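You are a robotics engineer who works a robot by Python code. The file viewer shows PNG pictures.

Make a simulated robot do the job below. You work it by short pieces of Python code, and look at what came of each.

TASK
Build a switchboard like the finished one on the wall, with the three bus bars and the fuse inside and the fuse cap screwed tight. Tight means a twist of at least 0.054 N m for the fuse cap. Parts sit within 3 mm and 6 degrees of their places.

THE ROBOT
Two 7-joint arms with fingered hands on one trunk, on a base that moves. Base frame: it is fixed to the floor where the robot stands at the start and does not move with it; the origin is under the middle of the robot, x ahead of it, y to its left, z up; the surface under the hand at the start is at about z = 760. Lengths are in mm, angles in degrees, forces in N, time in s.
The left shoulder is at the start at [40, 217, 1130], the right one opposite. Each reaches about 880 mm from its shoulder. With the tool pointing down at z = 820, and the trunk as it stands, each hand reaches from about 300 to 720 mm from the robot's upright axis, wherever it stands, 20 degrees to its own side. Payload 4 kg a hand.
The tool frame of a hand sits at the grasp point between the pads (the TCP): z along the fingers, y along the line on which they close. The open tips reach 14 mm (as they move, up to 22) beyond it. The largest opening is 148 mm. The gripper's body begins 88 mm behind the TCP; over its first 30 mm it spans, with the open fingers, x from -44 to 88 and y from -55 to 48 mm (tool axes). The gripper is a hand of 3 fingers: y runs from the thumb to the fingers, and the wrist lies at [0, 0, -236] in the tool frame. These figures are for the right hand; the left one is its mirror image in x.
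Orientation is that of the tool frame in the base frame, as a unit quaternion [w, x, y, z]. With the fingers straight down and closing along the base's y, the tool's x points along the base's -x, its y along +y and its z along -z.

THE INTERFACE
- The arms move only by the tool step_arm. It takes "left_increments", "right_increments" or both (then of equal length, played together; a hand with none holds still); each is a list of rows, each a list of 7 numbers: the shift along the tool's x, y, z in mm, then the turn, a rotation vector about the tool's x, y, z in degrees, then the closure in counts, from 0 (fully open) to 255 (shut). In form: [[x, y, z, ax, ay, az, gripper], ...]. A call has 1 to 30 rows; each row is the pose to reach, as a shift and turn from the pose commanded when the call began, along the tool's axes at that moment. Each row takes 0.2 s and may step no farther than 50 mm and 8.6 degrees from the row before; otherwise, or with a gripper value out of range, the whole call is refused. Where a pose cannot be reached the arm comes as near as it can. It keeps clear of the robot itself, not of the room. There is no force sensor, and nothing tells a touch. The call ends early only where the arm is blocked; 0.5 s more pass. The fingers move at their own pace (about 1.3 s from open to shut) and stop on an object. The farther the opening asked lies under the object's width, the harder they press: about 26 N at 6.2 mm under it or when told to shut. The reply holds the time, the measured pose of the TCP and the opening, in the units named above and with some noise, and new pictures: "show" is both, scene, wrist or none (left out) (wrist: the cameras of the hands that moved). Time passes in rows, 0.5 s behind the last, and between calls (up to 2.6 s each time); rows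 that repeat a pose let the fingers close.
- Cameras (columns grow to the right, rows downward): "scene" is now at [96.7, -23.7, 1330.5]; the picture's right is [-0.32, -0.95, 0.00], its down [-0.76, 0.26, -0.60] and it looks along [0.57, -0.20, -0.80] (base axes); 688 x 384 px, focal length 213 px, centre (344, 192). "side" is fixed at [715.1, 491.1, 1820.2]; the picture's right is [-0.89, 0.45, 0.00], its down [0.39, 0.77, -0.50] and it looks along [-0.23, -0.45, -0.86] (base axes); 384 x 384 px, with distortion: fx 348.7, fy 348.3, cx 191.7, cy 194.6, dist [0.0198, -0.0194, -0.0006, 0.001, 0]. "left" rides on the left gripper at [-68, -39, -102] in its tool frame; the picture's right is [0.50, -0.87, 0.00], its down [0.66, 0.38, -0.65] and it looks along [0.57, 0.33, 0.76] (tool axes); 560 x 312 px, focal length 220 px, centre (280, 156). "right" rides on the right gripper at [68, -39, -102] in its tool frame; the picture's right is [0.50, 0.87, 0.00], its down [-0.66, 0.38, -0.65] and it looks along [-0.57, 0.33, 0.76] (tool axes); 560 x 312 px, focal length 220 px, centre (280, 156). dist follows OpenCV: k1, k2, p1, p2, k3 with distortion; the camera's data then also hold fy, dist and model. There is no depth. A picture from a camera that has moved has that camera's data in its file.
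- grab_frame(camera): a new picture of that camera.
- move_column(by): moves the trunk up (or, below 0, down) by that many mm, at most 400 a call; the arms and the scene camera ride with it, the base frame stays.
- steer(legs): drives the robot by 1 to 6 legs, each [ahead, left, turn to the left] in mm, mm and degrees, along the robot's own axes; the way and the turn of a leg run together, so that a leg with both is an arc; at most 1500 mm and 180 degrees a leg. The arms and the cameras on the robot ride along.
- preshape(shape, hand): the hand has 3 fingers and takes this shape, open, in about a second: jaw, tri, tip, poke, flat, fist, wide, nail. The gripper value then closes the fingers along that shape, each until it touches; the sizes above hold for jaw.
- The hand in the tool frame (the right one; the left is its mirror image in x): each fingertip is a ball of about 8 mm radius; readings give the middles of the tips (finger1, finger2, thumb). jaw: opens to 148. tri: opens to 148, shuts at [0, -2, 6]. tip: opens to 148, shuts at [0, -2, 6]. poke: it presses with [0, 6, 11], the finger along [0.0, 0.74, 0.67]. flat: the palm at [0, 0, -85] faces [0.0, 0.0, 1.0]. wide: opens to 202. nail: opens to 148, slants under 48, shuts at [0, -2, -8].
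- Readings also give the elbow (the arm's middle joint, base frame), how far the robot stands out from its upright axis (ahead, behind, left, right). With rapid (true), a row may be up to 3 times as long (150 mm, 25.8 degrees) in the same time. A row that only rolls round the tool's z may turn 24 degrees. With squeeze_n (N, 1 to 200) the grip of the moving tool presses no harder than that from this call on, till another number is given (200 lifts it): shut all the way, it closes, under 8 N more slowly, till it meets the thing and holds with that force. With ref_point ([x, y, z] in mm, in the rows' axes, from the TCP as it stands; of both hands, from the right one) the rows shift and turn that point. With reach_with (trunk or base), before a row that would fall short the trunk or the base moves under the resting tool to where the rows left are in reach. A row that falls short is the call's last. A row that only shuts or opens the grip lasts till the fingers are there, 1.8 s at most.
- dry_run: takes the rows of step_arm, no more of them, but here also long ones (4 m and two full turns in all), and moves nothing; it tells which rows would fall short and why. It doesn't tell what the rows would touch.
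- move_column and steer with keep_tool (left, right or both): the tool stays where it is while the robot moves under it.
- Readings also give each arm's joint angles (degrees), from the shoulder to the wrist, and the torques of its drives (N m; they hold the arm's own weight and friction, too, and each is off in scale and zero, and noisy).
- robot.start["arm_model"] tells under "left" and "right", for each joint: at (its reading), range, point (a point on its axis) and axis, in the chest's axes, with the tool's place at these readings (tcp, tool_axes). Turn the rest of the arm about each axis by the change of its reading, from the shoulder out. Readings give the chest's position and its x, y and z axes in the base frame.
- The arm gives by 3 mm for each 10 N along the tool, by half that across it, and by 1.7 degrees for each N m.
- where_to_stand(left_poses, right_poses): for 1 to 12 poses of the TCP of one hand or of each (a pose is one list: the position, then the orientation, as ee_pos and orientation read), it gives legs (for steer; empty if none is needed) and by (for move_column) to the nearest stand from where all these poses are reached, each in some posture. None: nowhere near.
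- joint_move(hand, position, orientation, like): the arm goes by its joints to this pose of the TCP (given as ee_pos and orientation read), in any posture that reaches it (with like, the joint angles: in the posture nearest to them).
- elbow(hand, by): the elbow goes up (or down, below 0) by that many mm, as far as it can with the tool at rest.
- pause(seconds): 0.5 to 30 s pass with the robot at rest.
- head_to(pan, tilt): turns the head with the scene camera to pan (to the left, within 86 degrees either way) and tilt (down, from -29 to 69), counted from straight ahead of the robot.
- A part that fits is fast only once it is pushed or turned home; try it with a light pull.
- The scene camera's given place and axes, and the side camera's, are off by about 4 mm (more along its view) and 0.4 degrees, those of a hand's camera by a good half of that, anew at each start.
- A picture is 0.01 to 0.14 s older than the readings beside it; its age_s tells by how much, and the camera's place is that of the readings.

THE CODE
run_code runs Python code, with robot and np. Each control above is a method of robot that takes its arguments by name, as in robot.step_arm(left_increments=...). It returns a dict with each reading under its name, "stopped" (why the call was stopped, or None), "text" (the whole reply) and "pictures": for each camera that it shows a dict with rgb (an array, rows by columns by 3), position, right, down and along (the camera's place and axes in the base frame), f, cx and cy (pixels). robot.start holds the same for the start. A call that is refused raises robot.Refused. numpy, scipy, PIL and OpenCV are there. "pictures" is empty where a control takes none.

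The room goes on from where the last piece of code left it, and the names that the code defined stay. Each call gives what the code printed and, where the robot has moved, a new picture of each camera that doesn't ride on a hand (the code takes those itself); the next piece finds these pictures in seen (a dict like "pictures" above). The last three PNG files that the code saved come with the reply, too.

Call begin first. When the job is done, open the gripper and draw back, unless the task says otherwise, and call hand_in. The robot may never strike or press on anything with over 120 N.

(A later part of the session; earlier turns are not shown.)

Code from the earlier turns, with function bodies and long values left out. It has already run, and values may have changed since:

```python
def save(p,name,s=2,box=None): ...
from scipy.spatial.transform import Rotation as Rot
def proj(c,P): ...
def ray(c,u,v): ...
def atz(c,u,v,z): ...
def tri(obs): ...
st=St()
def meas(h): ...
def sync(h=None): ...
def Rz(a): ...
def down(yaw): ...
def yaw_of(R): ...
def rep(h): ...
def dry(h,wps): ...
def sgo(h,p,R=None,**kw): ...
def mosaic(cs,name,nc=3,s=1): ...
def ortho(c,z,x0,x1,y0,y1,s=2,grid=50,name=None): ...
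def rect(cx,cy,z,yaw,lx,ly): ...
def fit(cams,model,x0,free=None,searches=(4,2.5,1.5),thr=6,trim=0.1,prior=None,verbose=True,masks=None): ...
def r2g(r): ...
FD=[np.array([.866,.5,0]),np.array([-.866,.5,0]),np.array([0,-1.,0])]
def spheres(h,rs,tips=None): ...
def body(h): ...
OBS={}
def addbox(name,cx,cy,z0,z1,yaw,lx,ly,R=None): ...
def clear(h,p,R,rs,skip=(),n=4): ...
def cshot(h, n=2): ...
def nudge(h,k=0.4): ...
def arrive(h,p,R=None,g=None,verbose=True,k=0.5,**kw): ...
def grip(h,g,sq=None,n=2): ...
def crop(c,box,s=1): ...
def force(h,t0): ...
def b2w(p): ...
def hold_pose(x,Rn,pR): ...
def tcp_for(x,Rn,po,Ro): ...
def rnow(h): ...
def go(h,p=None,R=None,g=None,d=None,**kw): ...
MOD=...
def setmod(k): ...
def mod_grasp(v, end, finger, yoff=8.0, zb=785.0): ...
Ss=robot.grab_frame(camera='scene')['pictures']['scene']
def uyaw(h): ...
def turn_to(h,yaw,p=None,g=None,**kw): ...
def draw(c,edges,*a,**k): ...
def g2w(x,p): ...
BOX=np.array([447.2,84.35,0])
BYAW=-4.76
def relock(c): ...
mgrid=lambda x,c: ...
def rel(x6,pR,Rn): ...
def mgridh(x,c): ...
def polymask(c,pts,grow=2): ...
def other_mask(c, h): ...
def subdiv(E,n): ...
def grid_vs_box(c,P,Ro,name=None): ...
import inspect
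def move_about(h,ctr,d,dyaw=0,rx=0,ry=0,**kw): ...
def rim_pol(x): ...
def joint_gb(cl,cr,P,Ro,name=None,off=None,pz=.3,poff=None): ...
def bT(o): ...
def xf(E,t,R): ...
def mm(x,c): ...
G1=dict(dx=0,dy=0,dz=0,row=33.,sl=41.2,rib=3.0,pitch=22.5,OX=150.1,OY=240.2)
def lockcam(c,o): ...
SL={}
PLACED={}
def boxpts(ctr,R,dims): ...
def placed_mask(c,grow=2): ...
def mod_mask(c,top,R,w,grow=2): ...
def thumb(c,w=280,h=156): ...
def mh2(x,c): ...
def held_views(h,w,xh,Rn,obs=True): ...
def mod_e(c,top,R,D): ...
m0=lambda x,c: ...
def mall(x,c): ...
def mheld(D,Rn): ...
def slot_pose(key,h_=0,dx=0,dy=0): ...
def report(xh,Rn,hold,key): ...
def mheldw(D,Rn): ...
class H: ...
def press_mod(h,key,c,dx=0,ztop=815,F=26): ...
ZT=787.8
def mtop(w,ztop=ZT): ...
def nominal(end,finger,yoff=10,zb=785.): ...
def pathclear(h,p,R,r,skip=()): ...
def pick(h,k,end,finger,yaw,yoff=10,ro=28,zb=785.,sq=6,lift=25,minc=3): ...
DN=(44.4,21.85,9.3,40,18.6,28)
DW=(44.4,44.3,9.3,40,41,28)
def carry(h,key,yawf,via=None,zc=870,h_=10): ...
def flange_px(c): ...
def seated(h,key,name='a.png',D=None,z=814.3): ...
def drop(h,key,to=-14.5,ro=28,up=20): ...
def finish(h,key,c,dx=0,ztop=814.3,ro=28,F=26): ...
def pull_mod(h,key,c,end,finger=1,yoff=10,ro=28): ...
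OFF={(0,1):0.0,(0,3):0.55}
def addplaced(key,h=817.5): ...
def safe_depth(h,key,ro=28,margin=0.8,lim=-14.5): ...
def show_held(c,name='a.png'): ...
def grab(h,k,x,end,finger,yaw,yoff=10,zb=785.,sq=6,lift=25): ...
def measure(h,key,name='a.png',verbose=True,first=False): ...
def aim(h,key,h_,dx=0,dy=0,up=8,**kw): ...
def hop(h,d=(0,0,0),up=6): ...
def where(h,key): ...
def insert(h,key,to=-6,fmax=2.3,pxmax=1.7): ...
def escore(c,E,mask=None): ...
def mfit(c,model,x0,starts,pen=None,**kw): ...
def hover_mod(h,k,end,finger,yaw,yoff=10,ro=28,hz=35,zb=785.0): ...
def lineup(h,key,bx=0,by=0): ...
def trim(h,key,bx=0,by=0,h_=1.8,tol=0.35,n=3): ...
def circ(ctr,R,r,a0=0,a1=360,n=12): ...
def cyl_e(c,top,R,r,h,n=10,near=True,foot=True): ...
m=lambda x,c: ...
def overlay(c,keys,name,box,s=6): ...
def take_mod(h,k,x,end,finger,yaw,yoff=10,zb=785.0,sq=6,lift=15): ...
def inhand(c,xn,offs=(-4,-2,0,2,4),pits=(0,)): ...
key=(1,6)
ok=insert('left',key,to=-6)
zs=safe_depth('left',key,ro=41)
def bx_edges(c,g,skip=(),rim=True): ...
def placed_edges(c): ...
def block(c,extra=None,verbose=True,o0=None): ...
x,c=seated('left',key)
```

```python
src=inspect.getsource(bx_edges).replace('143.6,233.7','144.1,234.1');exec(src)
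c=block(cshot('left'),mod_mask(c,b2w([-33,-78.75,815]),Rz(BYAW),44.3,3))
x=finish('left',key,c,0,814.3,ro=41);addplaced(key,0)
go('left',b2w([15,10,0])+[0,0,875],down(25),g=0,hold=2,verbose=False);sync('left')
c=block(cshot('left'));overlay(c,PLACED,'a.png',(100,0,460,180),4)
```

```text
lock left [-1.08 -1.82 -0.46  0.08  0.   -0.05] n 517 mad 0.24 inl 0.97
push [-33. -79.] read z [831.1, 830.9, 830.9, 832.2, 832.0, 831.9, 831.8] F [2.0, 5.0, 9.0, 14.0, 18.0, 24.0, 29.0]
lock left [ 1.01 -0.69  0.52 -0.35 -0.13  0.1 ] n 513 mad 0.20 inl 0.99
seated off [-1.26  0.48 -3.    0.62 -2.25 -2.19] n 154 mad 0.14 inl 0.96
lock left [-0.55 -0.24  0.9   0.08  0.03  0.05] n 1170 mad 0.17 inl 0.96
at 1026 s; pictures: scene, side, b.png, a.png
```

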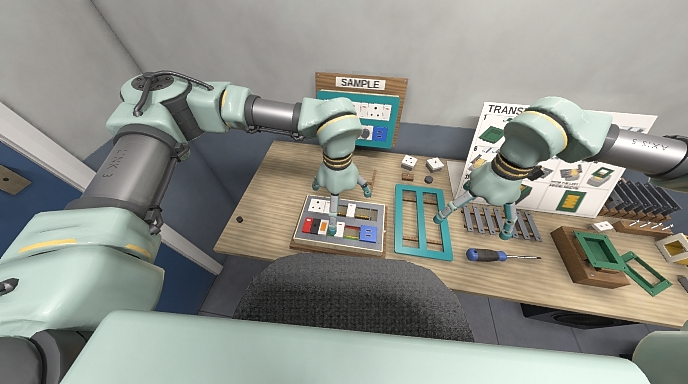

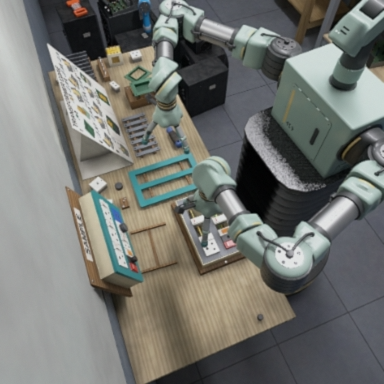

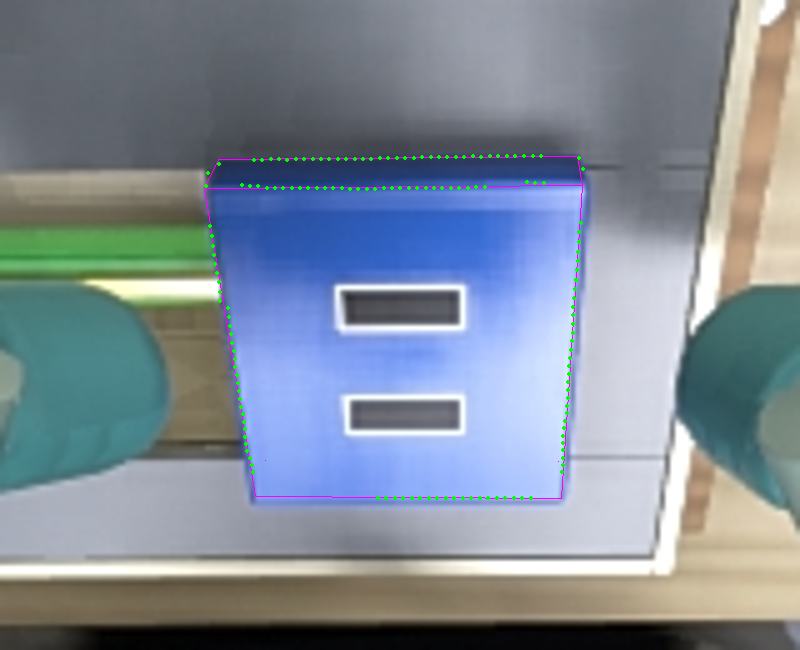

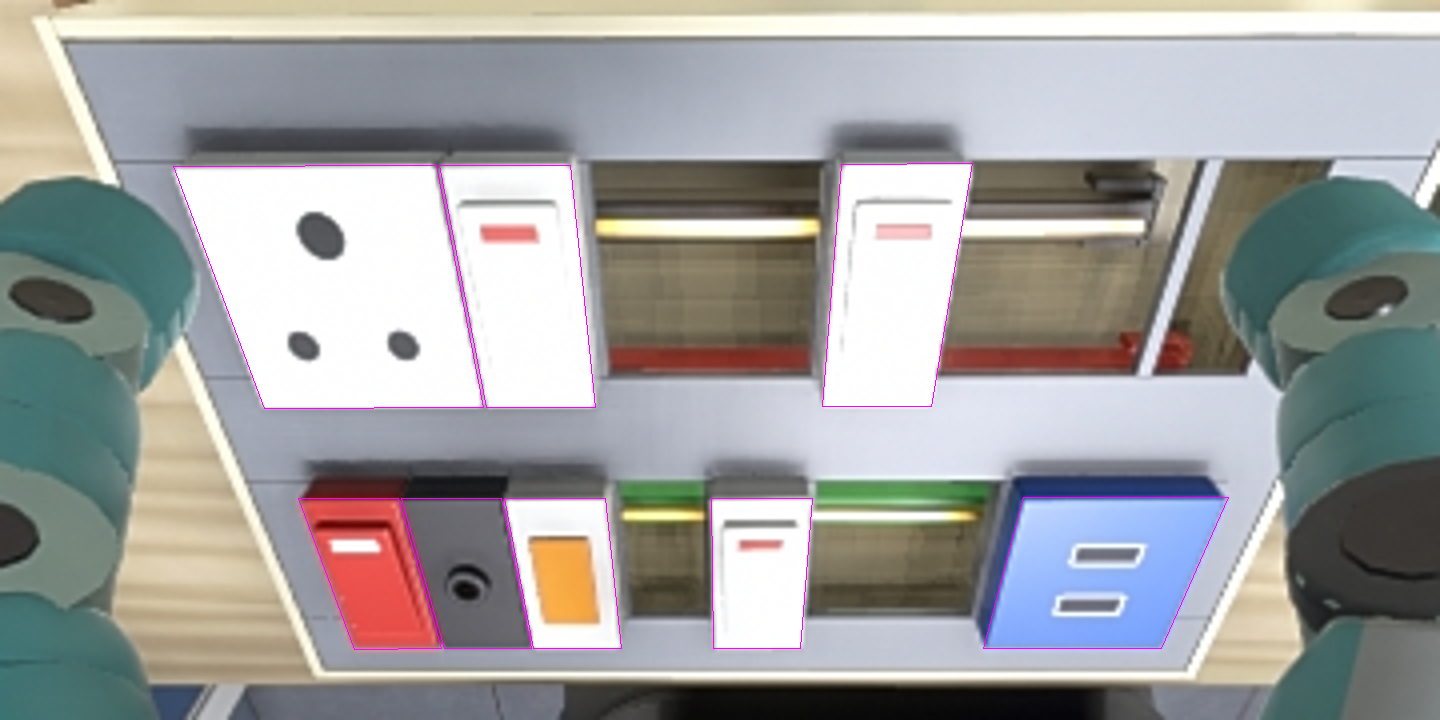

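```python
go('left',[430,330,920],down(75),verbose=False)
print(uyaw('right'),st.last['right_joint angles'],st.last['robot x, y, heading'])
print(OBS['cover'],OBS['wall'])
RV=[]
for yaw,p in((20,[560,-190,880]),(-30,[600,-150,860]),(-10,[640,-150,850])):
    print(dry('right',[(np.array(p,float),down(yaw))])[:60],clear('right',p,down(yaw),82))
    turn_to('right',yaw,p,verbose=False);nudge('right',.5);go('right',hold=1,verbose=False);RV.append(cshot('right'))
mosaic(RV,'a.png',2,1.4)
```

```text
78.0 [95.5, 59.6, -95.5, 125.7, -122.3, 106.3, 43.9] [46.6, 50.1, -0.3]
(array([ 492., -153.,  773.]), array([[ 1.  ,  0.08,  0.  ],
       [-0.08,  1.  , -0.  ],
       [-0.  ,  0.  ,  1.  ]]), array([121. ,  76.5,   7. ])) (array([ 871.,  256., 1000.]), array([[ 1.  ,  0.08,  0.  ],
       [-0.08,  1.  , -0.  ],
       [-0.  ,  0.  ,  1.  ]]), array([  50., 2000., 1000.]))
every row is in reach
right fingertips at the last pose, as  [(85.7, 'cover'), (94.1, 'sample'), (135.7, 'sboard'), (140.8, 'boxframe')]
every row is in reach
right fingertips at the last pose, as  [(65.7, 'cover'), (69.3, 'boxtop'), (80.1, 'boxframe'), (83.7, 'sample')]
every row is in reach
right fingertips at the last pose, as  [(49.1, 'sboard'), (54.2, 'sample'), (55.7, 'cover'), (64.2, 'wall')]
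at 1035 s; pictures: scene, side, a.png
```

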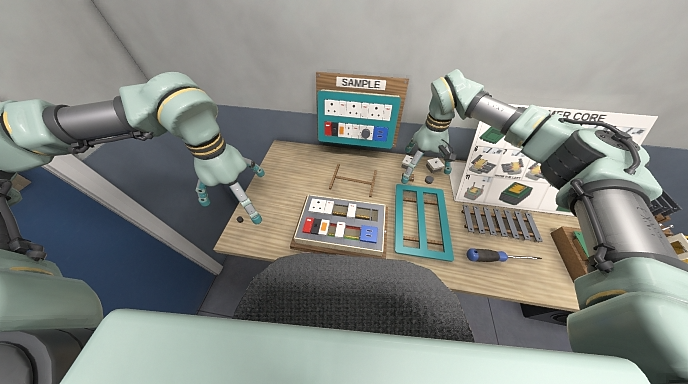

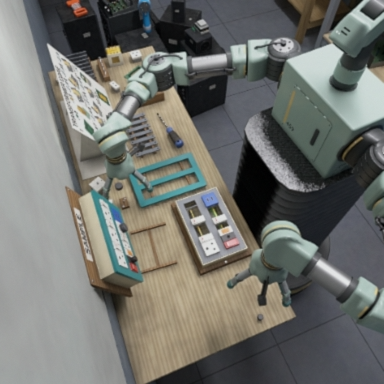

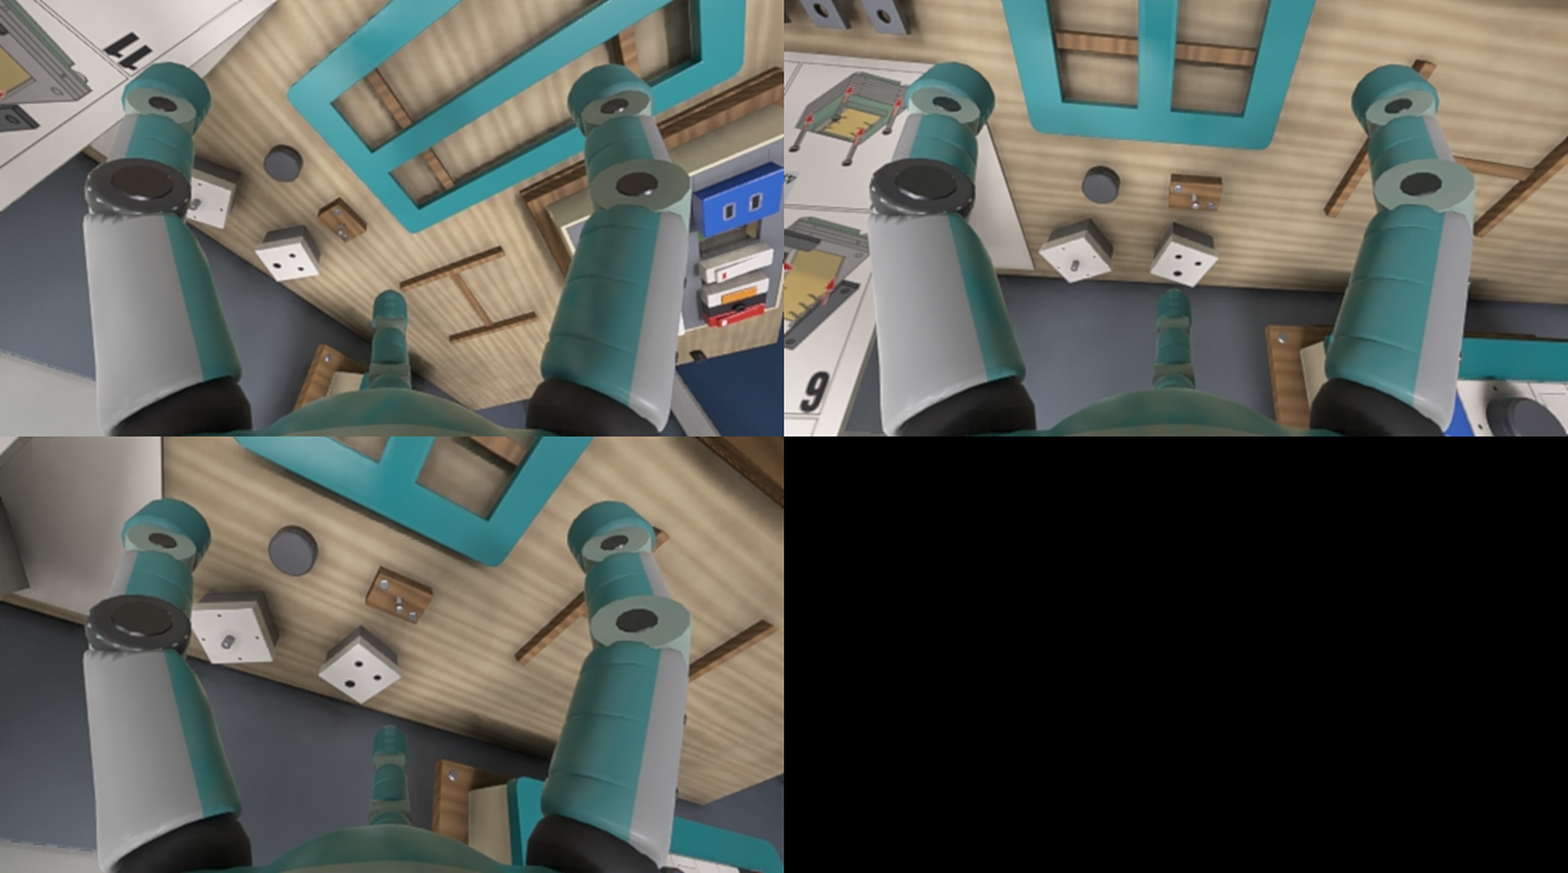

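```python
A=ortho(RV[1],788,590,800,-310,-80,3,grid=20);B=ortho(RV[2],788,590,800,-310,-80,3,grid=20)
C=ortho(RV[1],760,520,800,-360,-160,2.25,grid=20);D=ortho(RV[0],760,520,800,-360,-160,2.25,grid=20)
mosaic([A,B],'a.png',2,1);mosaic([C,D],'b.png',2,1)
save(seen['scene'],'c.png',4,box=(390,80,600,230))
```

```text
at 1035 s; pictures: a.png, b.png, c.png
```

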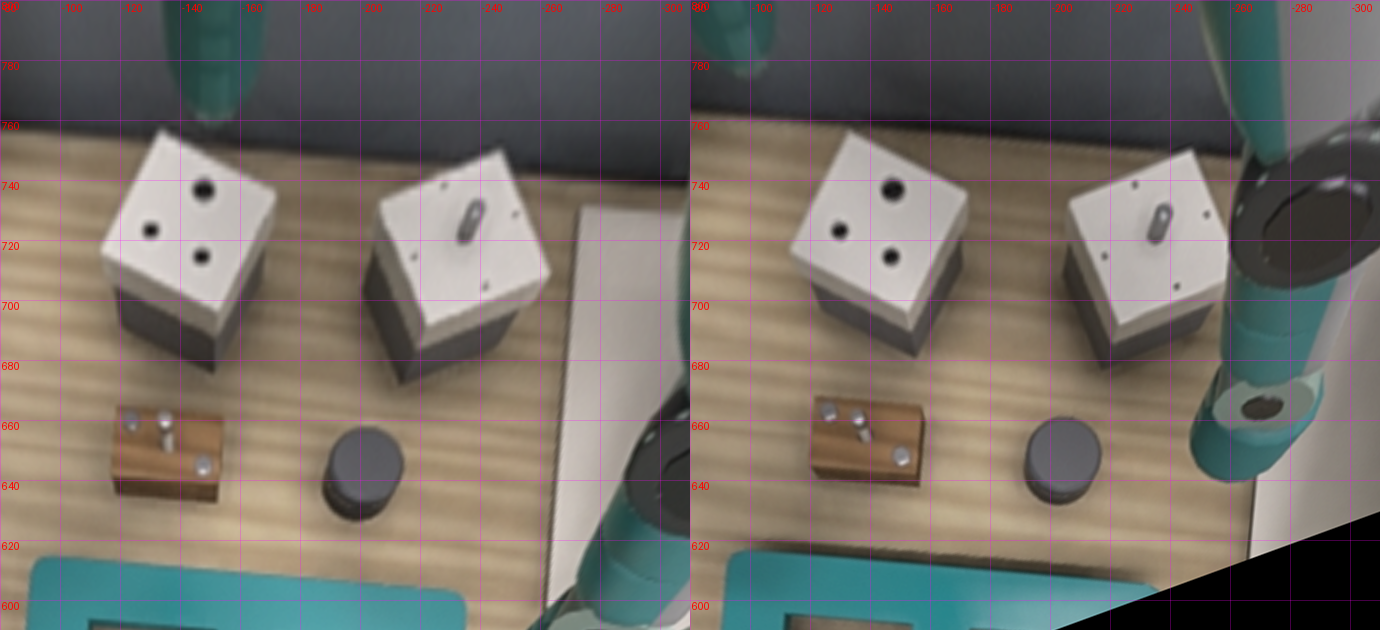

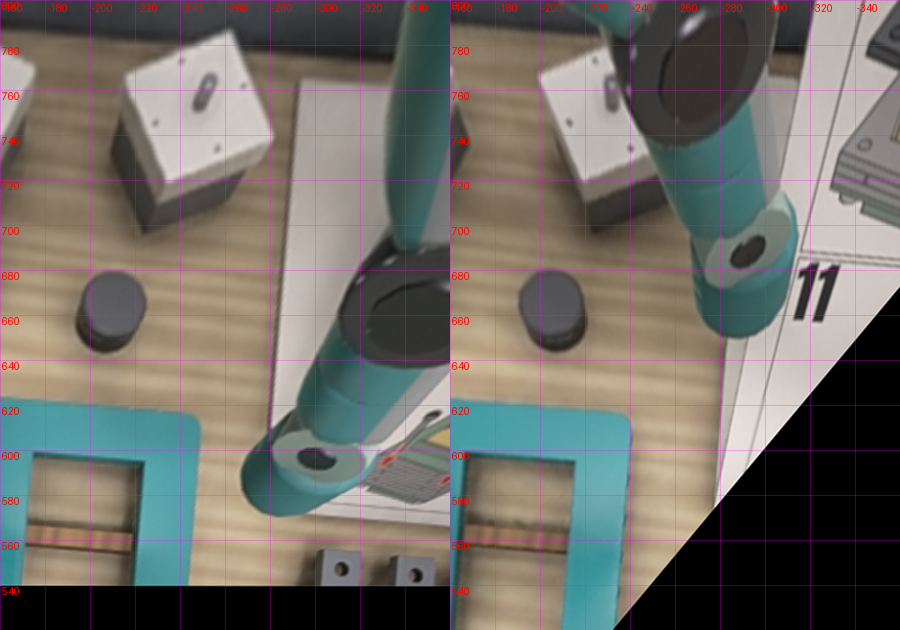

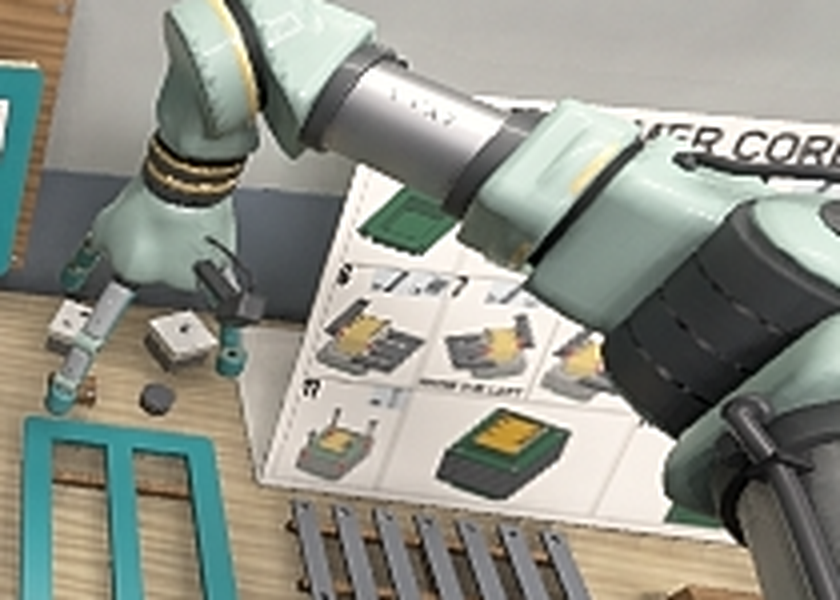

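```python
MOD['sock2']=[726.5,-142.7,-27.5,44.5];MOD['reg']=[721,-234.7,24,44.5]
for k in('sock2','reg'):
    m=lambda x,c:mod_e(c,np.array([x[0],x[1],ZT]),Rz(x[2]),DW)
    MOD[k][:3]=list(fit(RV,m,MOD[k][:3],searches=(2,1.5,1),thr=4));setmod(k)
S=seen['scene'];n_=Rz(BYAW)@[0,1,0];p0=np.array([575,-277,760.])
def onside(c,u,v):
    d=ray(c,u,v);o=np.asarray(c['position']);return o+d*((p0-o)@n_)/(d@n_)
print(onside(S,390+262/4,80+480/4),onside(S,390+360/4,80+165/4),atz(S,390+262/4,80+480/4,760))
print(onside(Ss,486,103) if False else '', [ (n,np.round(globals()[n]['position'])) for n in('S0','S2','S3','S4','Ss')])
save(seen['side'],'a.png',5,box=(30,30,180,220));save(Ss,'b.png',2)
print(st.last['right_elbow'] if 'right_elbow' in st.last else st.last.keys())
```

```text
fit [ 726.42 -142.71  -26.93] n 396 mad 0.22 inl 0.91
fit [ 721.1  -234.93   22.09] n 356 mad 0.23 inl 0.97
[ 587.62 -278.05  757.76] [ 711.84 -288.39  972.9 ] [ 585.9  -276.74  760.  ]
 [('S0', array([  97.,  -24., 1330.])), ('S2', array([ 111.,   16., 1348.])), ('S3', array([  51., -553., 1343.])), ('S4', array([  50., -553., 1342.])), ('Ss', array([ 102.,   11., 1324.]))]
[418.2, -320.4, 1096.3]
at 1035 s; pictures: a.png, b.png
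```

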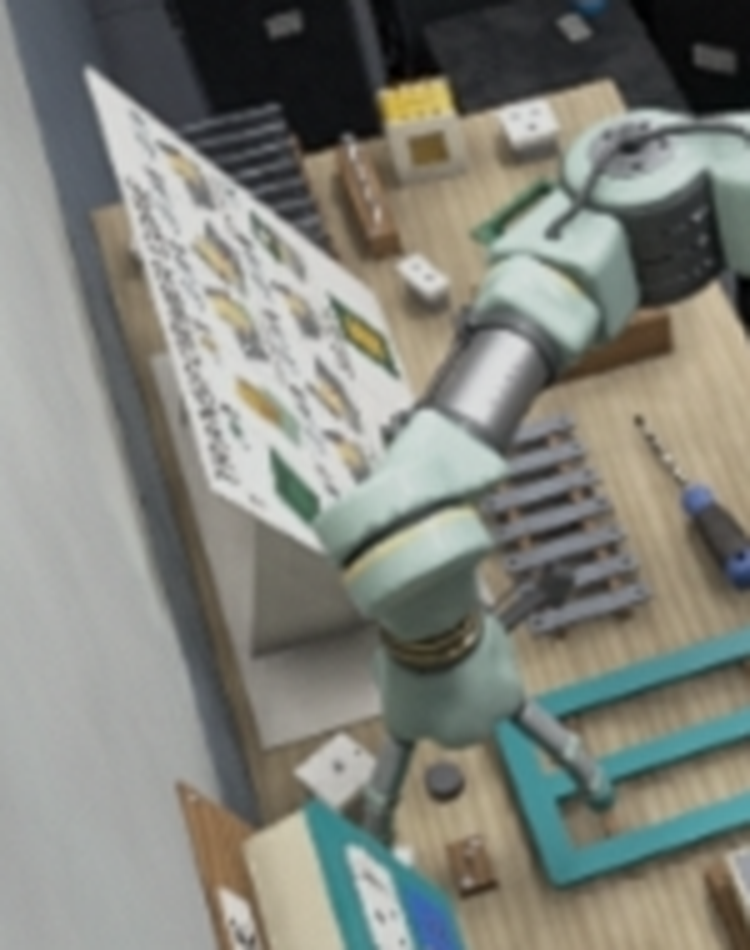

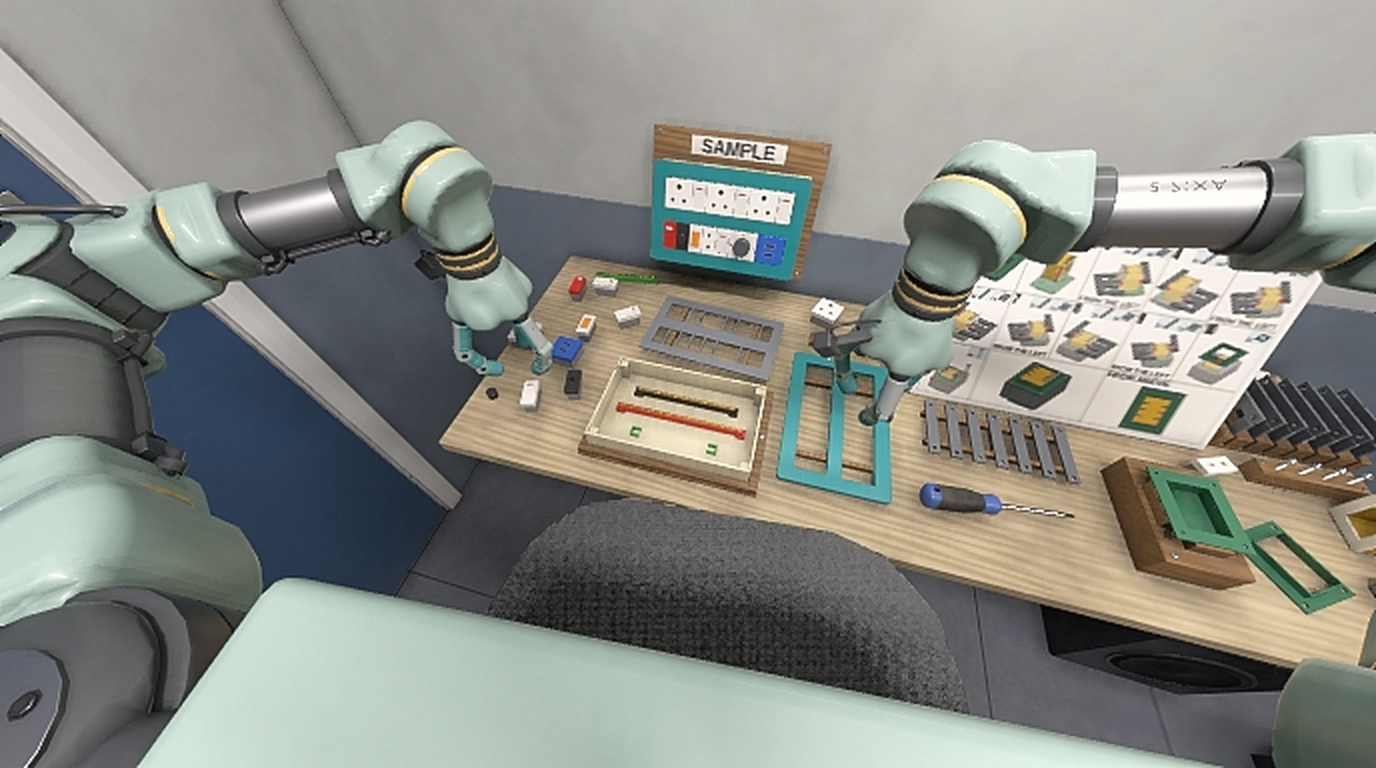

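```python
D_=seen['side']
tl=onside(D_,30+213/5,30+490/5);print('top left',tl)
tr=atz(D_,30+87/5,30+66/5,tl[2]);print('top right',tr)
br=atz(Ss,1205/2,447/2,760);print('bottom right',br)
bl=np.array([580,-277.5,760.])
u=tl-bl;Lp=np.linalg.norm(u);u/=Lp;v=Rz(BYAW)@[0,-1,0];Wp=(tr-tl)@v;print(Lp,Wp,np.degrees(np.arcsin(u[2])))
Rp=np.c_[u,v,np.cross(u,v)];OBS['poster']=(bl+u*Lp/2+v*Wp/2,Rp,np.array([Lp/2+3,Wp/2+2,3]))
cb_=bl+v*Wp/2+Rz(BYAW)@[93,0,0];addbox('pbase',cb_[0],cb_[1],760,764,BYAW,190,Wp)
addbox('knob',648,-201,760,776,0,26,26);addbox('fblock',655,-136,760,795,-5,24,38)
def armclear(h,p,R,elbow,keys=('poster','sample','sboard','wall')):
    w=np.asarray(p)-R[:,2]*236;out=[]
    for k in keys:
        c,Rb,hb=OBS[k];P=w+np.outer(np.linspace(0,1,12),np.asarray(elbow)-w);q=abs((P-c)@Rb)-hb;d=np.linalg.norm(np.maximum(q,0),axis=1)-60;out.append((round(float(d.min()),1),k))
    return sorted(out)[:2]
def mod_grasp_h(h,v,end,yoff,zb=784.8): return mod_grasp(v,end,1 if h=='left' else 2,yoff,zb)
for k in('sock2','reg'):
    for q in range(4):
        v_=list(MOD[k]);v_[2]+=90*q
        for h in('left','right'):
            p,yw=mod_grasp_h(h,v_,1,3);yw=(yw+90)%360-90
            print(k,q,h,'yaw %.0f'%yw,clear(h,p,down(yw),41,skip=[k],n=3))
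print(st.last['right_fingertips'])
```

```text
top left [ 721.36 -289.19 1019.47]
top right [ 685.64 -706.5  1019.47]
bottom right [ 554.65 -696.09  760.  ]
295.70878503769285 418.8331992564588 61.33666839948285
sock2 0 left yaw 183 [(-11.9, 'wall'), (5.1, 'sboard'), (15.8, 'sample')]
sock2 0 right yaw -57 [(-11.9, 'wall'), (5.1, 'sboard'), (15.8, 'sample')]
sock2 1 left yaw -87 [(-7.7, 'wall'), (0.7, 'sboard'), (6.7, 'fblock')]
sock2 1 right yaw 33 [(-7.7, 'wall'), (0.7, 'sboard'), (6.7, 'fblock')]
sock2 2 left yaw 3 [(-39.0, 'wall'), (5.8, 'fblock'), (12.5, 'reg')]
sock2 2 right yaw 123 [(-39.1, 'wall'), (5.8, 'fblock'), (12.5, 'reg')]
sock2 3 left yaw 93 [(-25.0, 'sboard'), (-17.9, 'sample'), (-12.1, 'wall')]
sock2 3 right yaw 213 [(-24.8, 'sboard'), (-18.0, 'sample'), (-12.1, 'wall')]
reg 0 left yaw 232 [(-14.4, 'poster'), (-12.0, 'wall'), (17.1, 'pbase')]
reg 0 right yaw -8 [(-14.4, 'poster'), (-12.0, 'wall'), (17.1, 'pbase')]
reg 1 left yaw -38 [(-14.6, 'wall'), (-12.9, 'poster'), (22.2, 'sock2')]
reg 1 right yaw 82 [(-14.6, 'wall'), (-12.9, 'poster'), (22.2, 'sock2')]
reg 2 left yaw 52 [(-38.6, 'wall'), (-16.8, 'poster'), (13.6, 'sock2')]
reg 2 right yaw 172 [(-38.5, 'wall'), (-16.8, 'poster'), (13.6, 'sock2')]
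reg 3 left yaw 142 [(-18.4, 'poster'), (-10.2, 'wall'), (17.3, 'pbase')]
reg 3 right yaw 262 [(-18.4, 'poster'), (-10.2, 'wall'), (17.3, 'pbase')]
[[71.2, 40.5, 5.8], [-70.7, 40.6, 6.0], [0.8, -82.5, 6.7]]
at 1035 s; pictures: none, as the robot has not moved
```

```python
H.q=0
def gpose(h,v,q,yoff,zb,lean=0,ldir=180):
    # far finger toward v[2]+90q; the wrist leans toward ldir
    a=v[2]+90*q;yw=a+(210 if h=='left' else -30);Rl=Rot.from_rotvec(np.radians(lean)*(Rz(ldir+90)@[1,0,0])).as_matrix()
    ctr=np.array([v[0],v[1],zb]);return ctr+Rl@(Rz(a)@[yoff,0,0]+[0,0,6]),Rl@down(yw),yw
def tipz(p,R,rs): return [round(float((p+R@(u*r+[0,0,6]))[2]),1) for u,r in zip(FD,rs)]
def Rt(): return Rz(BYAW+90*H.q)
def report(xh,Rn,hold,key,verbose=True):
    top,R=hold_pose(xh,Rn,hold);foot=top-R[:,2]*28;d=Rz(-BYAW)@(foot-slot_pose(key,-28))
    e=Rz(-BYAW)@np.degrees(Rot.from_matrix(R@Rt().T).as_rotvec())
    if verbose: print('foot off',d,'rot',e)
    return d,e
def where(h,key):
    a=cshot(h,1);top,Rm=hold_pose(H.x,H.Rn,a['tcp']);a=block(a,mod_mask(a,top,Rm,H.D[1],3),verbose=False);H.c=a
    return report(H.x,H.Rn,a['hold'],key,False)
exec(inspect.getsource(aim).replace('Rz(BYAW))','Rt())'))
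def carry(h,key,yawf,via=None,zc=870,h_=12):
    p0=st.cmd[h][0]
    if via is not None: go(h,via,verbose=False)
    else: go(h,[p0[0],p0[1],max(zc,p0[2])],verbose=False)
    p,R=tcp_for(H.x,H.Rn,slot_pose(key,h_),Rt())
    yw=yaw_of(R);yw+=360*round((yawf-yw)/360);assert abs(yw-yawf)<20,(yw,yawf)
    turn_to(h,yw,[p[0],p[1],max(zc,p[2]+5)],verbose=False)
    arrive(h,p,R,verbose=False);rep(h)
print(FD)
for lean,ld in((4.5,190),(5.5,190),(6,200)):
    p,R,yw=gpose('right',MOD['sock2'],1,3,784.5,lean,ld);print(lean,p,yw,tipz(p,R,[32,32,32]),clear('right',p,R,41,skip=['sock2']),clear('right',p+[0,0,35],R,41,skip=['sock2'],n=2))
print(dry('right',[(p+[-40,0,50],R),(p+[0,0,35],R),(p,R)]))
```

```text
[array([0.87, 0.5 , 0.  ]), array([-0.87,  0.5 ,  0.  ]), array([ 0., -1.,  0.])]
4.5 [ 727.31 -140.12  790.62] 33.07259864226552 [782.1, 786.1, 785.6] [(1.7, 'sboard'), (4.1, 'fblock'), (10.7, 'wall'), (15.2, 'sample')] [(1.7, 'sboard'), (10.3, 'sample')]
5.5 [ 727.2  -140.13  790.65] 33.07259864226552 [781.6, 786.5, 785.9] [(1.9, 'sboard'), (3.4, 'fblock'), (14.4, 'wall'), (15.0, 'sample')] [(1.9, 'sboard'), (10.5, 'sample')]
6 [ 727.18 -140.25  790.7 ] 33.07259864226552 [781.5, 787.2, 785.5] [(3.0, 'sboard'), (3.3, 'fblock'), (14.5, 'wall'), (15.3, 'sample')] [(3.0, 'sboard'), (11.6, 'sample')]
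every row is in reach
right fingertips at the last pose, as now bent (base frame): [[646.0, -144.0, 776.0], [764.0, -66.0, 791.0], [773.0, -208.0, 787.0]]
at 1035 s; pictures: scene, side
```

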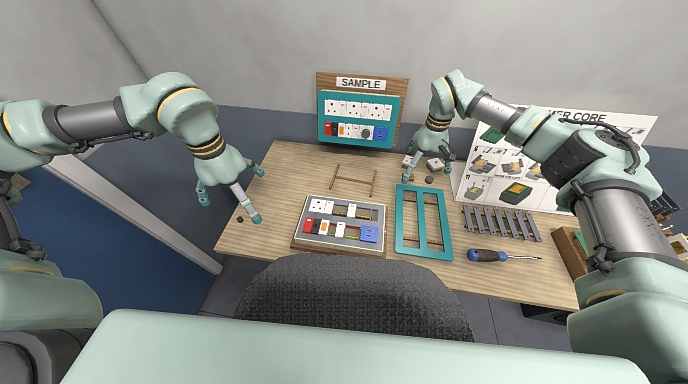

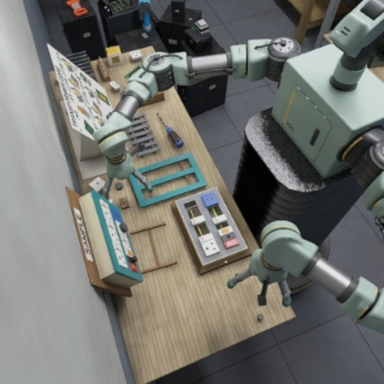

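```python
mosaic([crop(RV[1],(325,210,405,290),7),crop(RV[2],(295,210,375,290),7)],'a.png',2,1)
c,Rb,hb=OBS['sboard'];print([ (c+Rb@(hb*[a,-1,-1])).round(1) for a in(-1,1)])
for cc in RV[1:]: print([proj(cc,c+Rb@(hb*[a,-1,-1])).round(1) for a in(-1,1)])
p,R,yw=gpose('right',MOD['sock2'],1,3,784.5,4.5,190)
S_=np.vstack([spheres('right',41),body('right')]);P=p+S_[:,:3]@R.T;q=abs((P-c)@Rb)-hb;d=np.linalg.norm(np.maximum(q,0),axis=1)-S_[:,3];i=d.argmin();print(S_[i],P[i],d[i])
mosaic([crop(k,(int(u)-25,int(v)-25,int(u)+25,int(v)+25),8) for k in RV for u,v in [proj(k,np.array([655,-136,785.]))]],'b.png',3,1);print([proj(k,np.array([655,-136,785.])).astype(int) for k in RV])
```

```text
[array([737.7, -69.4, 831.9]), array([752.9, -70.7, 826.8])]
[array([352.9, 227.8]), array([347.9, 231. ])]
[array([320.5, 227.4]), array([312.3, 230.2])]
[-54.79  31.63 -45.23  12.  ] [752.35 -84.35 838.7 ] 1.677401195063311
[array([247, 163]), array([293, 141]), array([287, 116])]
at 1035 s; pictures: a.png, b.png
```

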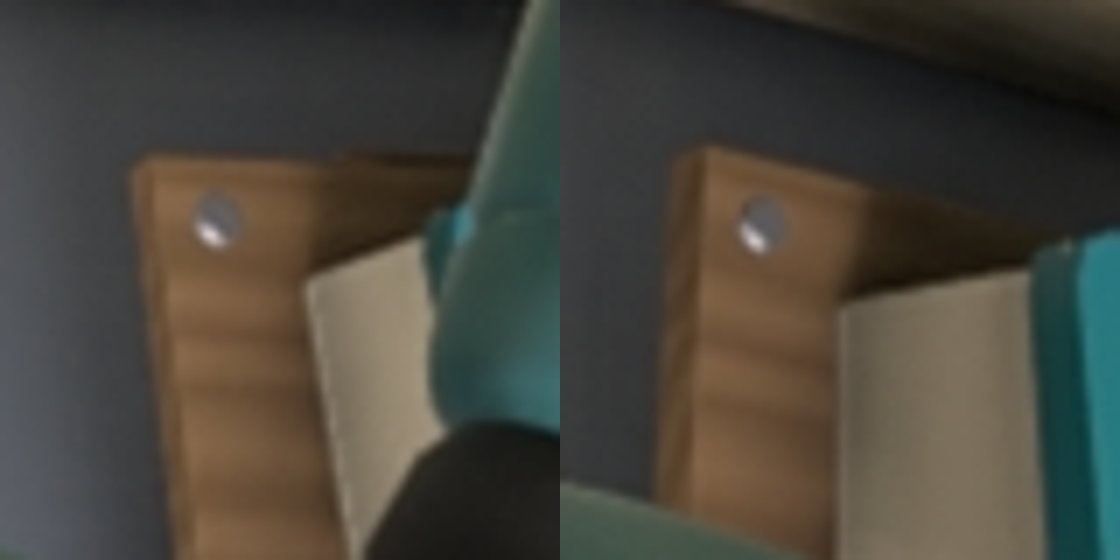

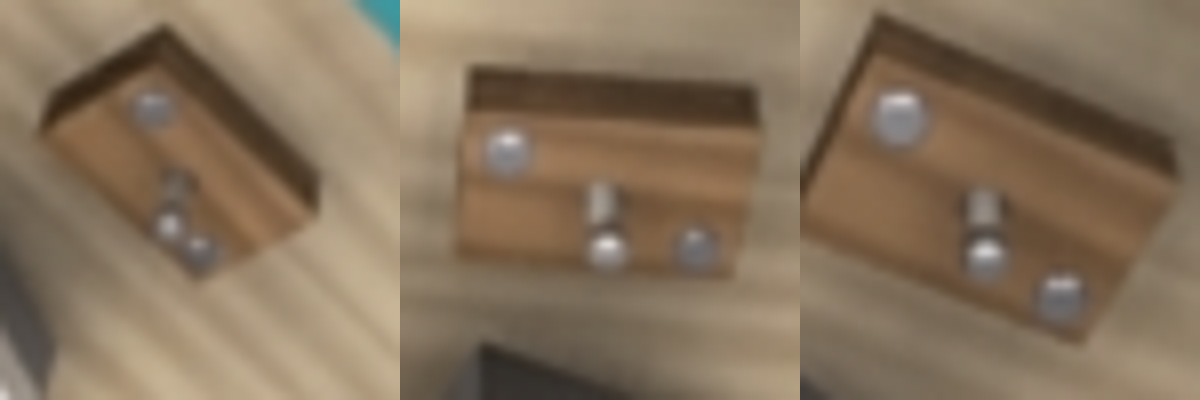

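```python
print(tri([(RV[1],325+150/7,210+158/7),(RV[2],295+(708-560)/7,210+146/7)]))
o=[(247-25,163-25),(293-25,141-25),(287-25,116-25)]
f=lambda pts:tri([(RV[i],o[i][0]+(u-400*i)/8,o[i][1]+v/8) for i,(u,v) in enumerate(pts)])
print('fuse top',f([(170,227),(607,251),(987,258)]))
print('screw',f([(152,108),(507,152),(900,118)]),f([(198,251),(696,247),(1061,297)]))
print('corner',f([(200,280),(735,277),(1085,345)]))
```

```text
(array([727.1 , -81.28, 843.92]), [[0.1, 0.1], [-0.0, -0.2]])
fuse top (array([ 663.78, -134.84,  783.01]), [[0.2, -0.1], [-0.1, -0.1], [-0.2, 0.3]])
screw (array([ 656.08, -147.97,  771.91]), [[0.3, -0.2], [-0.1, 0.1], [-0.0, 0.3]]) (array([ 672.54, -121.56,  771.62]), [[0.5, -0.3], [-0.0, 0.2], [-0.3, 0.3]])
corner (array([ 679.09, -115.36,  769.81]), [[0.2, -0.1], [-0.0, 0.0], [-0.2, 0.2]])
at 1035 s; pictures: none, as the robot has not moved
```

```python
c,Rb,hb=OBS['sboard'];hb=np.array([8,145,120.]);OBS['sboard']=(np.array([726.,-82.5,843])+Rb@hb,Rb,hb)
addbox('fblock',664,-135,760,772,BYAW,24,42);addbox('fuse',663.8,-134.8,760,784,0,7,7)
def gpose(h,v,q,cam,yoff,zb,lean=0,ldir=180):
    # end finger toward v[2]+90q; far finger 120*cam further round; the wrist leans toward ldir
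    a=v[2]+90*q;yw=a+120*cam+(210 if h=='left' else -30);Rl=Rot.from_rotvec(np.radians(lean)*(Rz(ldir+90)@[1,0,0])).as_matrix()
    ctr=np.array([v[0],v[1],zb]);return ctr+Rl@(Rz(a)@[yoff,0,0]+[0,0,6]),Rl@down(yw),(yw+60)%360-60
def search(h,k,yoff=3,ro=40.5,rg=32,skip=(),leans=(0,3,4.5,6),top=8):
    out=[]
    for q in(range(4) if MOD[k][3]>30 else (0,2)):
        for cam in(0,1,-1):
            best=None
            for lean in leans:
                for ld in(range(0,360,20) if lean else [0]):
                    p,R,yw=gpose(h,MOD[k],q,cam,yoff,784.5,lean,ld);cl=min(clear(h,p+[0,0,dz],R,ro,skip=[k,*skip],n=1)[0] for dz in(0,25))
                    sc=min(cl[0],14)-lean*0.8
                    if best is None or sc>best[0]: best=(round(sc,1),q,cam,round(yw),lean,ld,cl,tipz(p,R,[rg]*3))
            out.append(best)
    for o in sorted(out,key=lambda o:-o[0])[:top]: print(o)
search('right','sock2',top=4);print();search('right','reg',skip=['sock2'],leans=(4.5,6,7.5),top=6)
```

```text
(2.7, 2, -1, 3, 3, 180, (5.1, 'wall'), [782.9, 785.8, 784.4])
(-8.0, 1, 0, 33, 0, 0, (-8.0, 'sboard'), [784.5, 784.5, 784.5])
(-8.0, 1, -1, 273, 0, 0, (-8.0, 'sboard'), [784.5, 784.5, 784.5])
(-10.9, 0, 0, -57, 6, 180, (-6.1, 'wall'), [784.6, 787.8, 782.0])

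(1.8, 3, 0, 262, 7.5, 120, (7.8, 'wall'), [783.3, 789.0, 782.3])
(-3.1, 2, 1, 292, 6, 140, (1.7, 'poster'), [782.6, 787.7, 782.8])
(-4.2, 2, -1, 52, 4.5, 120, (-0.6, 'wall'), [784.1, 782.5, 786.8])
(-11.0, 0, 0, -8, 7.5, 160, (-5.0, 'wall'), [780.8, 787.9, 785.7])
(-11.0, 0, -1, 232, 7.5, 160, (-5.0, 'wall'), [787.9, 785.7, 780.8])
(-13.3, 1, 0, 82, 7.5, 180, (-7.3, 'wall'), [781.8, 782.8, 788.5])
at 1035 s; pictures: none, as the robot has not moved
```

```python
def hover2(h,k,q,cam,lean=0,ldir=180,yoff=3,ro=40.5,zb=784.5,hz=28,via=None,minc=2.5):
    v=MOD[k];p,R,yw=gpose(h,v,q,cam,yoff,zb,lean,ldir);H.g=(q,cam,yoff,zb,lean,ldir)
    if via is not None:
        pc=pathclear(h,p+[0,0,hz]+via,R,max(ro,max(rnow(h))),[k]);print('to via',pc);assert pc[0]>minc
        assert sgo(h,p+[0,0,hz]+via,R,g=r2g(ro),verbose=False,hold=2) is not None
    pc=min(pathclear(h,p+[0,0,hz],R,ro,[k]),clear(h,p,R,ro,skip=[k])[0]);print('clearance',pc);assert pc[0]>minc
    assert 'every row' in dry(h,[(p+[0,0,hz],R),(p,R)])
    nudge(h,0.5);arrive(h,p+[0,0,hz],R,g=r2g(ro),step=15)
    c=cshot(h);H.ch=c;D=DN if v[3]<30 else DW;m=lambda x,c:mod_e(c,np.array([x[0],x[1],ZT]),Rz(x[2]),D);a=np.r_[(R@[-.87 if h=='right' else .87,.5,0])[:2],0]
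    x=mfit(c,m,v[:3],[a*s for s in(-5,-2.5,0,2.5,5)],searches=(3.5,2,1.5),thr=4)
    draw(c,m(x,c),4,box=(160,0,400,200),pts=fit.pts[0]).save('c.png')
    ok=np.abs(x-v[:3]).max()<6 and fit.inl>0.7 and fit.n>50
    if ok: MOD[k][:3]=list(x)
    return ok
def inhand2(c,xn,ax):
    c['hold']=c['tcp'];ax=np.r_[ax,np.zeros(5)]
    return mfit(c,mheldw(H.D,H.Rn),np.r_[xn[:6],0,0],[a*ax for a in(-2,0,2,4,6)],searches=(3,2,1.5,1.2),thr=4,prior=[.1,.1,.5,.1,.1,.1,3,3],masks=[None])
def grab2(h,k,sq=7,lift=12,minc=2):
    q,cam,yoff,zb,lean,ldir=H.g;v=MOD[k];p,R,yw=gpose(h,v,q,cam,yoff,zb,lean,ldir)
    pc=clear(h,p,R,rnow(h),skip=[k])[0];print(pc);assert pc[0]>minc
    go(h,p+[0,0,12],R,verbose=False);go(h,p,step=6,hold=1,verbose=False);c0=cshot(h)
    grip(h,255,sq,n=4);go(h,d=[0,0,lift],step=6,hold=2,verbose=False);print(st.last[h+'_fingertips']);c1=cshot(h)
    mosaic([crop(k_,(180,60,380,220)) for k_ in(c0,c1)],'b.png',2,3.5);H.c0,H.c1=c0,c1
    H.xn=np.r_[R.T@(np.array([v[0],v[1],ZT])-p),0,0,0];H.Rn=R.T@Rz(v[2]);H.D=DN if v[3]<30 else DW;H.k=k;H.q=0
    H.ax=-R.T@Rz(v[2]+90*q)@[1,0,0];print('nominal',H.xn[:3])
    inhand2(c0,H.xn,H.ax);H.x=inhand2(c1,H.xn,H.ax);show_held(c1);OBS.pop(k,None)
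go('right',d=[-20,0,0],g=r2g(40.5),hold=3,verbose=False)
print(hover2('right','sock2',2,-1,4,180,via=np.array([-50,0,15])))
```

```text
to via (13.4, 'sboard')
clearance (6.0, 'wall')
right t1041 p [ 723.1 -141.7  818.1] err [-0.23 -0.35 -0.2 ] aerr [-0.23 -0.25 -0.1 ] yaw 3.0 w 65.2 q [82, 16, -86, 44, -129, 98, 85]
mfit [ 726.59 -142.17  -27.11] n 216 mad 0.10 inl 0.99 [4.57 4.57 6.08 6.08 3.46]
True
at 1041 s; pictures: scene, side, c.png
```

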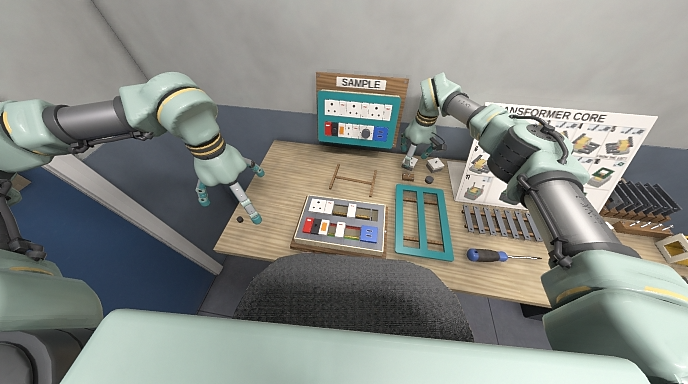

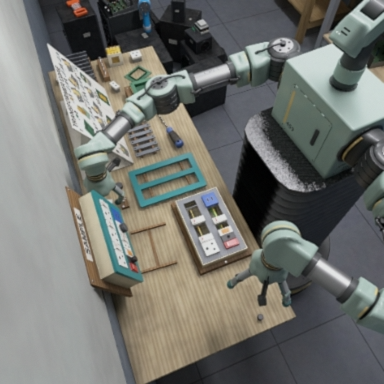

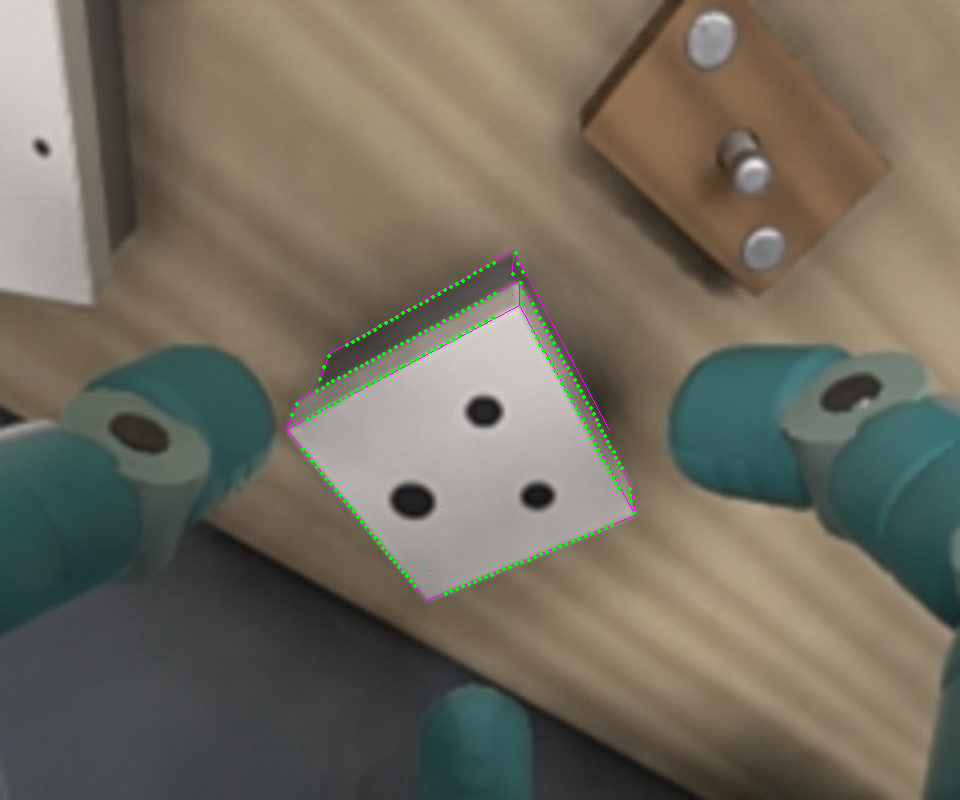

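```python
grab2('right','sock2')
```

```text
(5.9, 'wall')
right grip 255 w 46.0 tips [[20.1, 11.2, 5.0], [-28.5, 16.9, 5.7], [-0.4, -31.5, 4.6]]
[[20.1, 11.2, 5.0], [-28.5, 16.9, 5.7], [0.2, -30.8, 6.5]]
nominal [-2.83 -1.51  2.71]
mfit [-2.71 -1.53  1.65  0.89 -0.4  -0.04 -0.07 -0.06] n 255 mad 0.10 inl 0.98 [4.6  5.43 5.04 4.42 3.8 ]
mfit [-5.35 -2.09  0.8   1.46  1.    1.06 -0.65 -0.08] n 216 mad 0.13 inl 0.98 [3.8  4.06 5.13 5.13 4.34]
at 1045 s; pictures: scene, side, b.png, a.png
```

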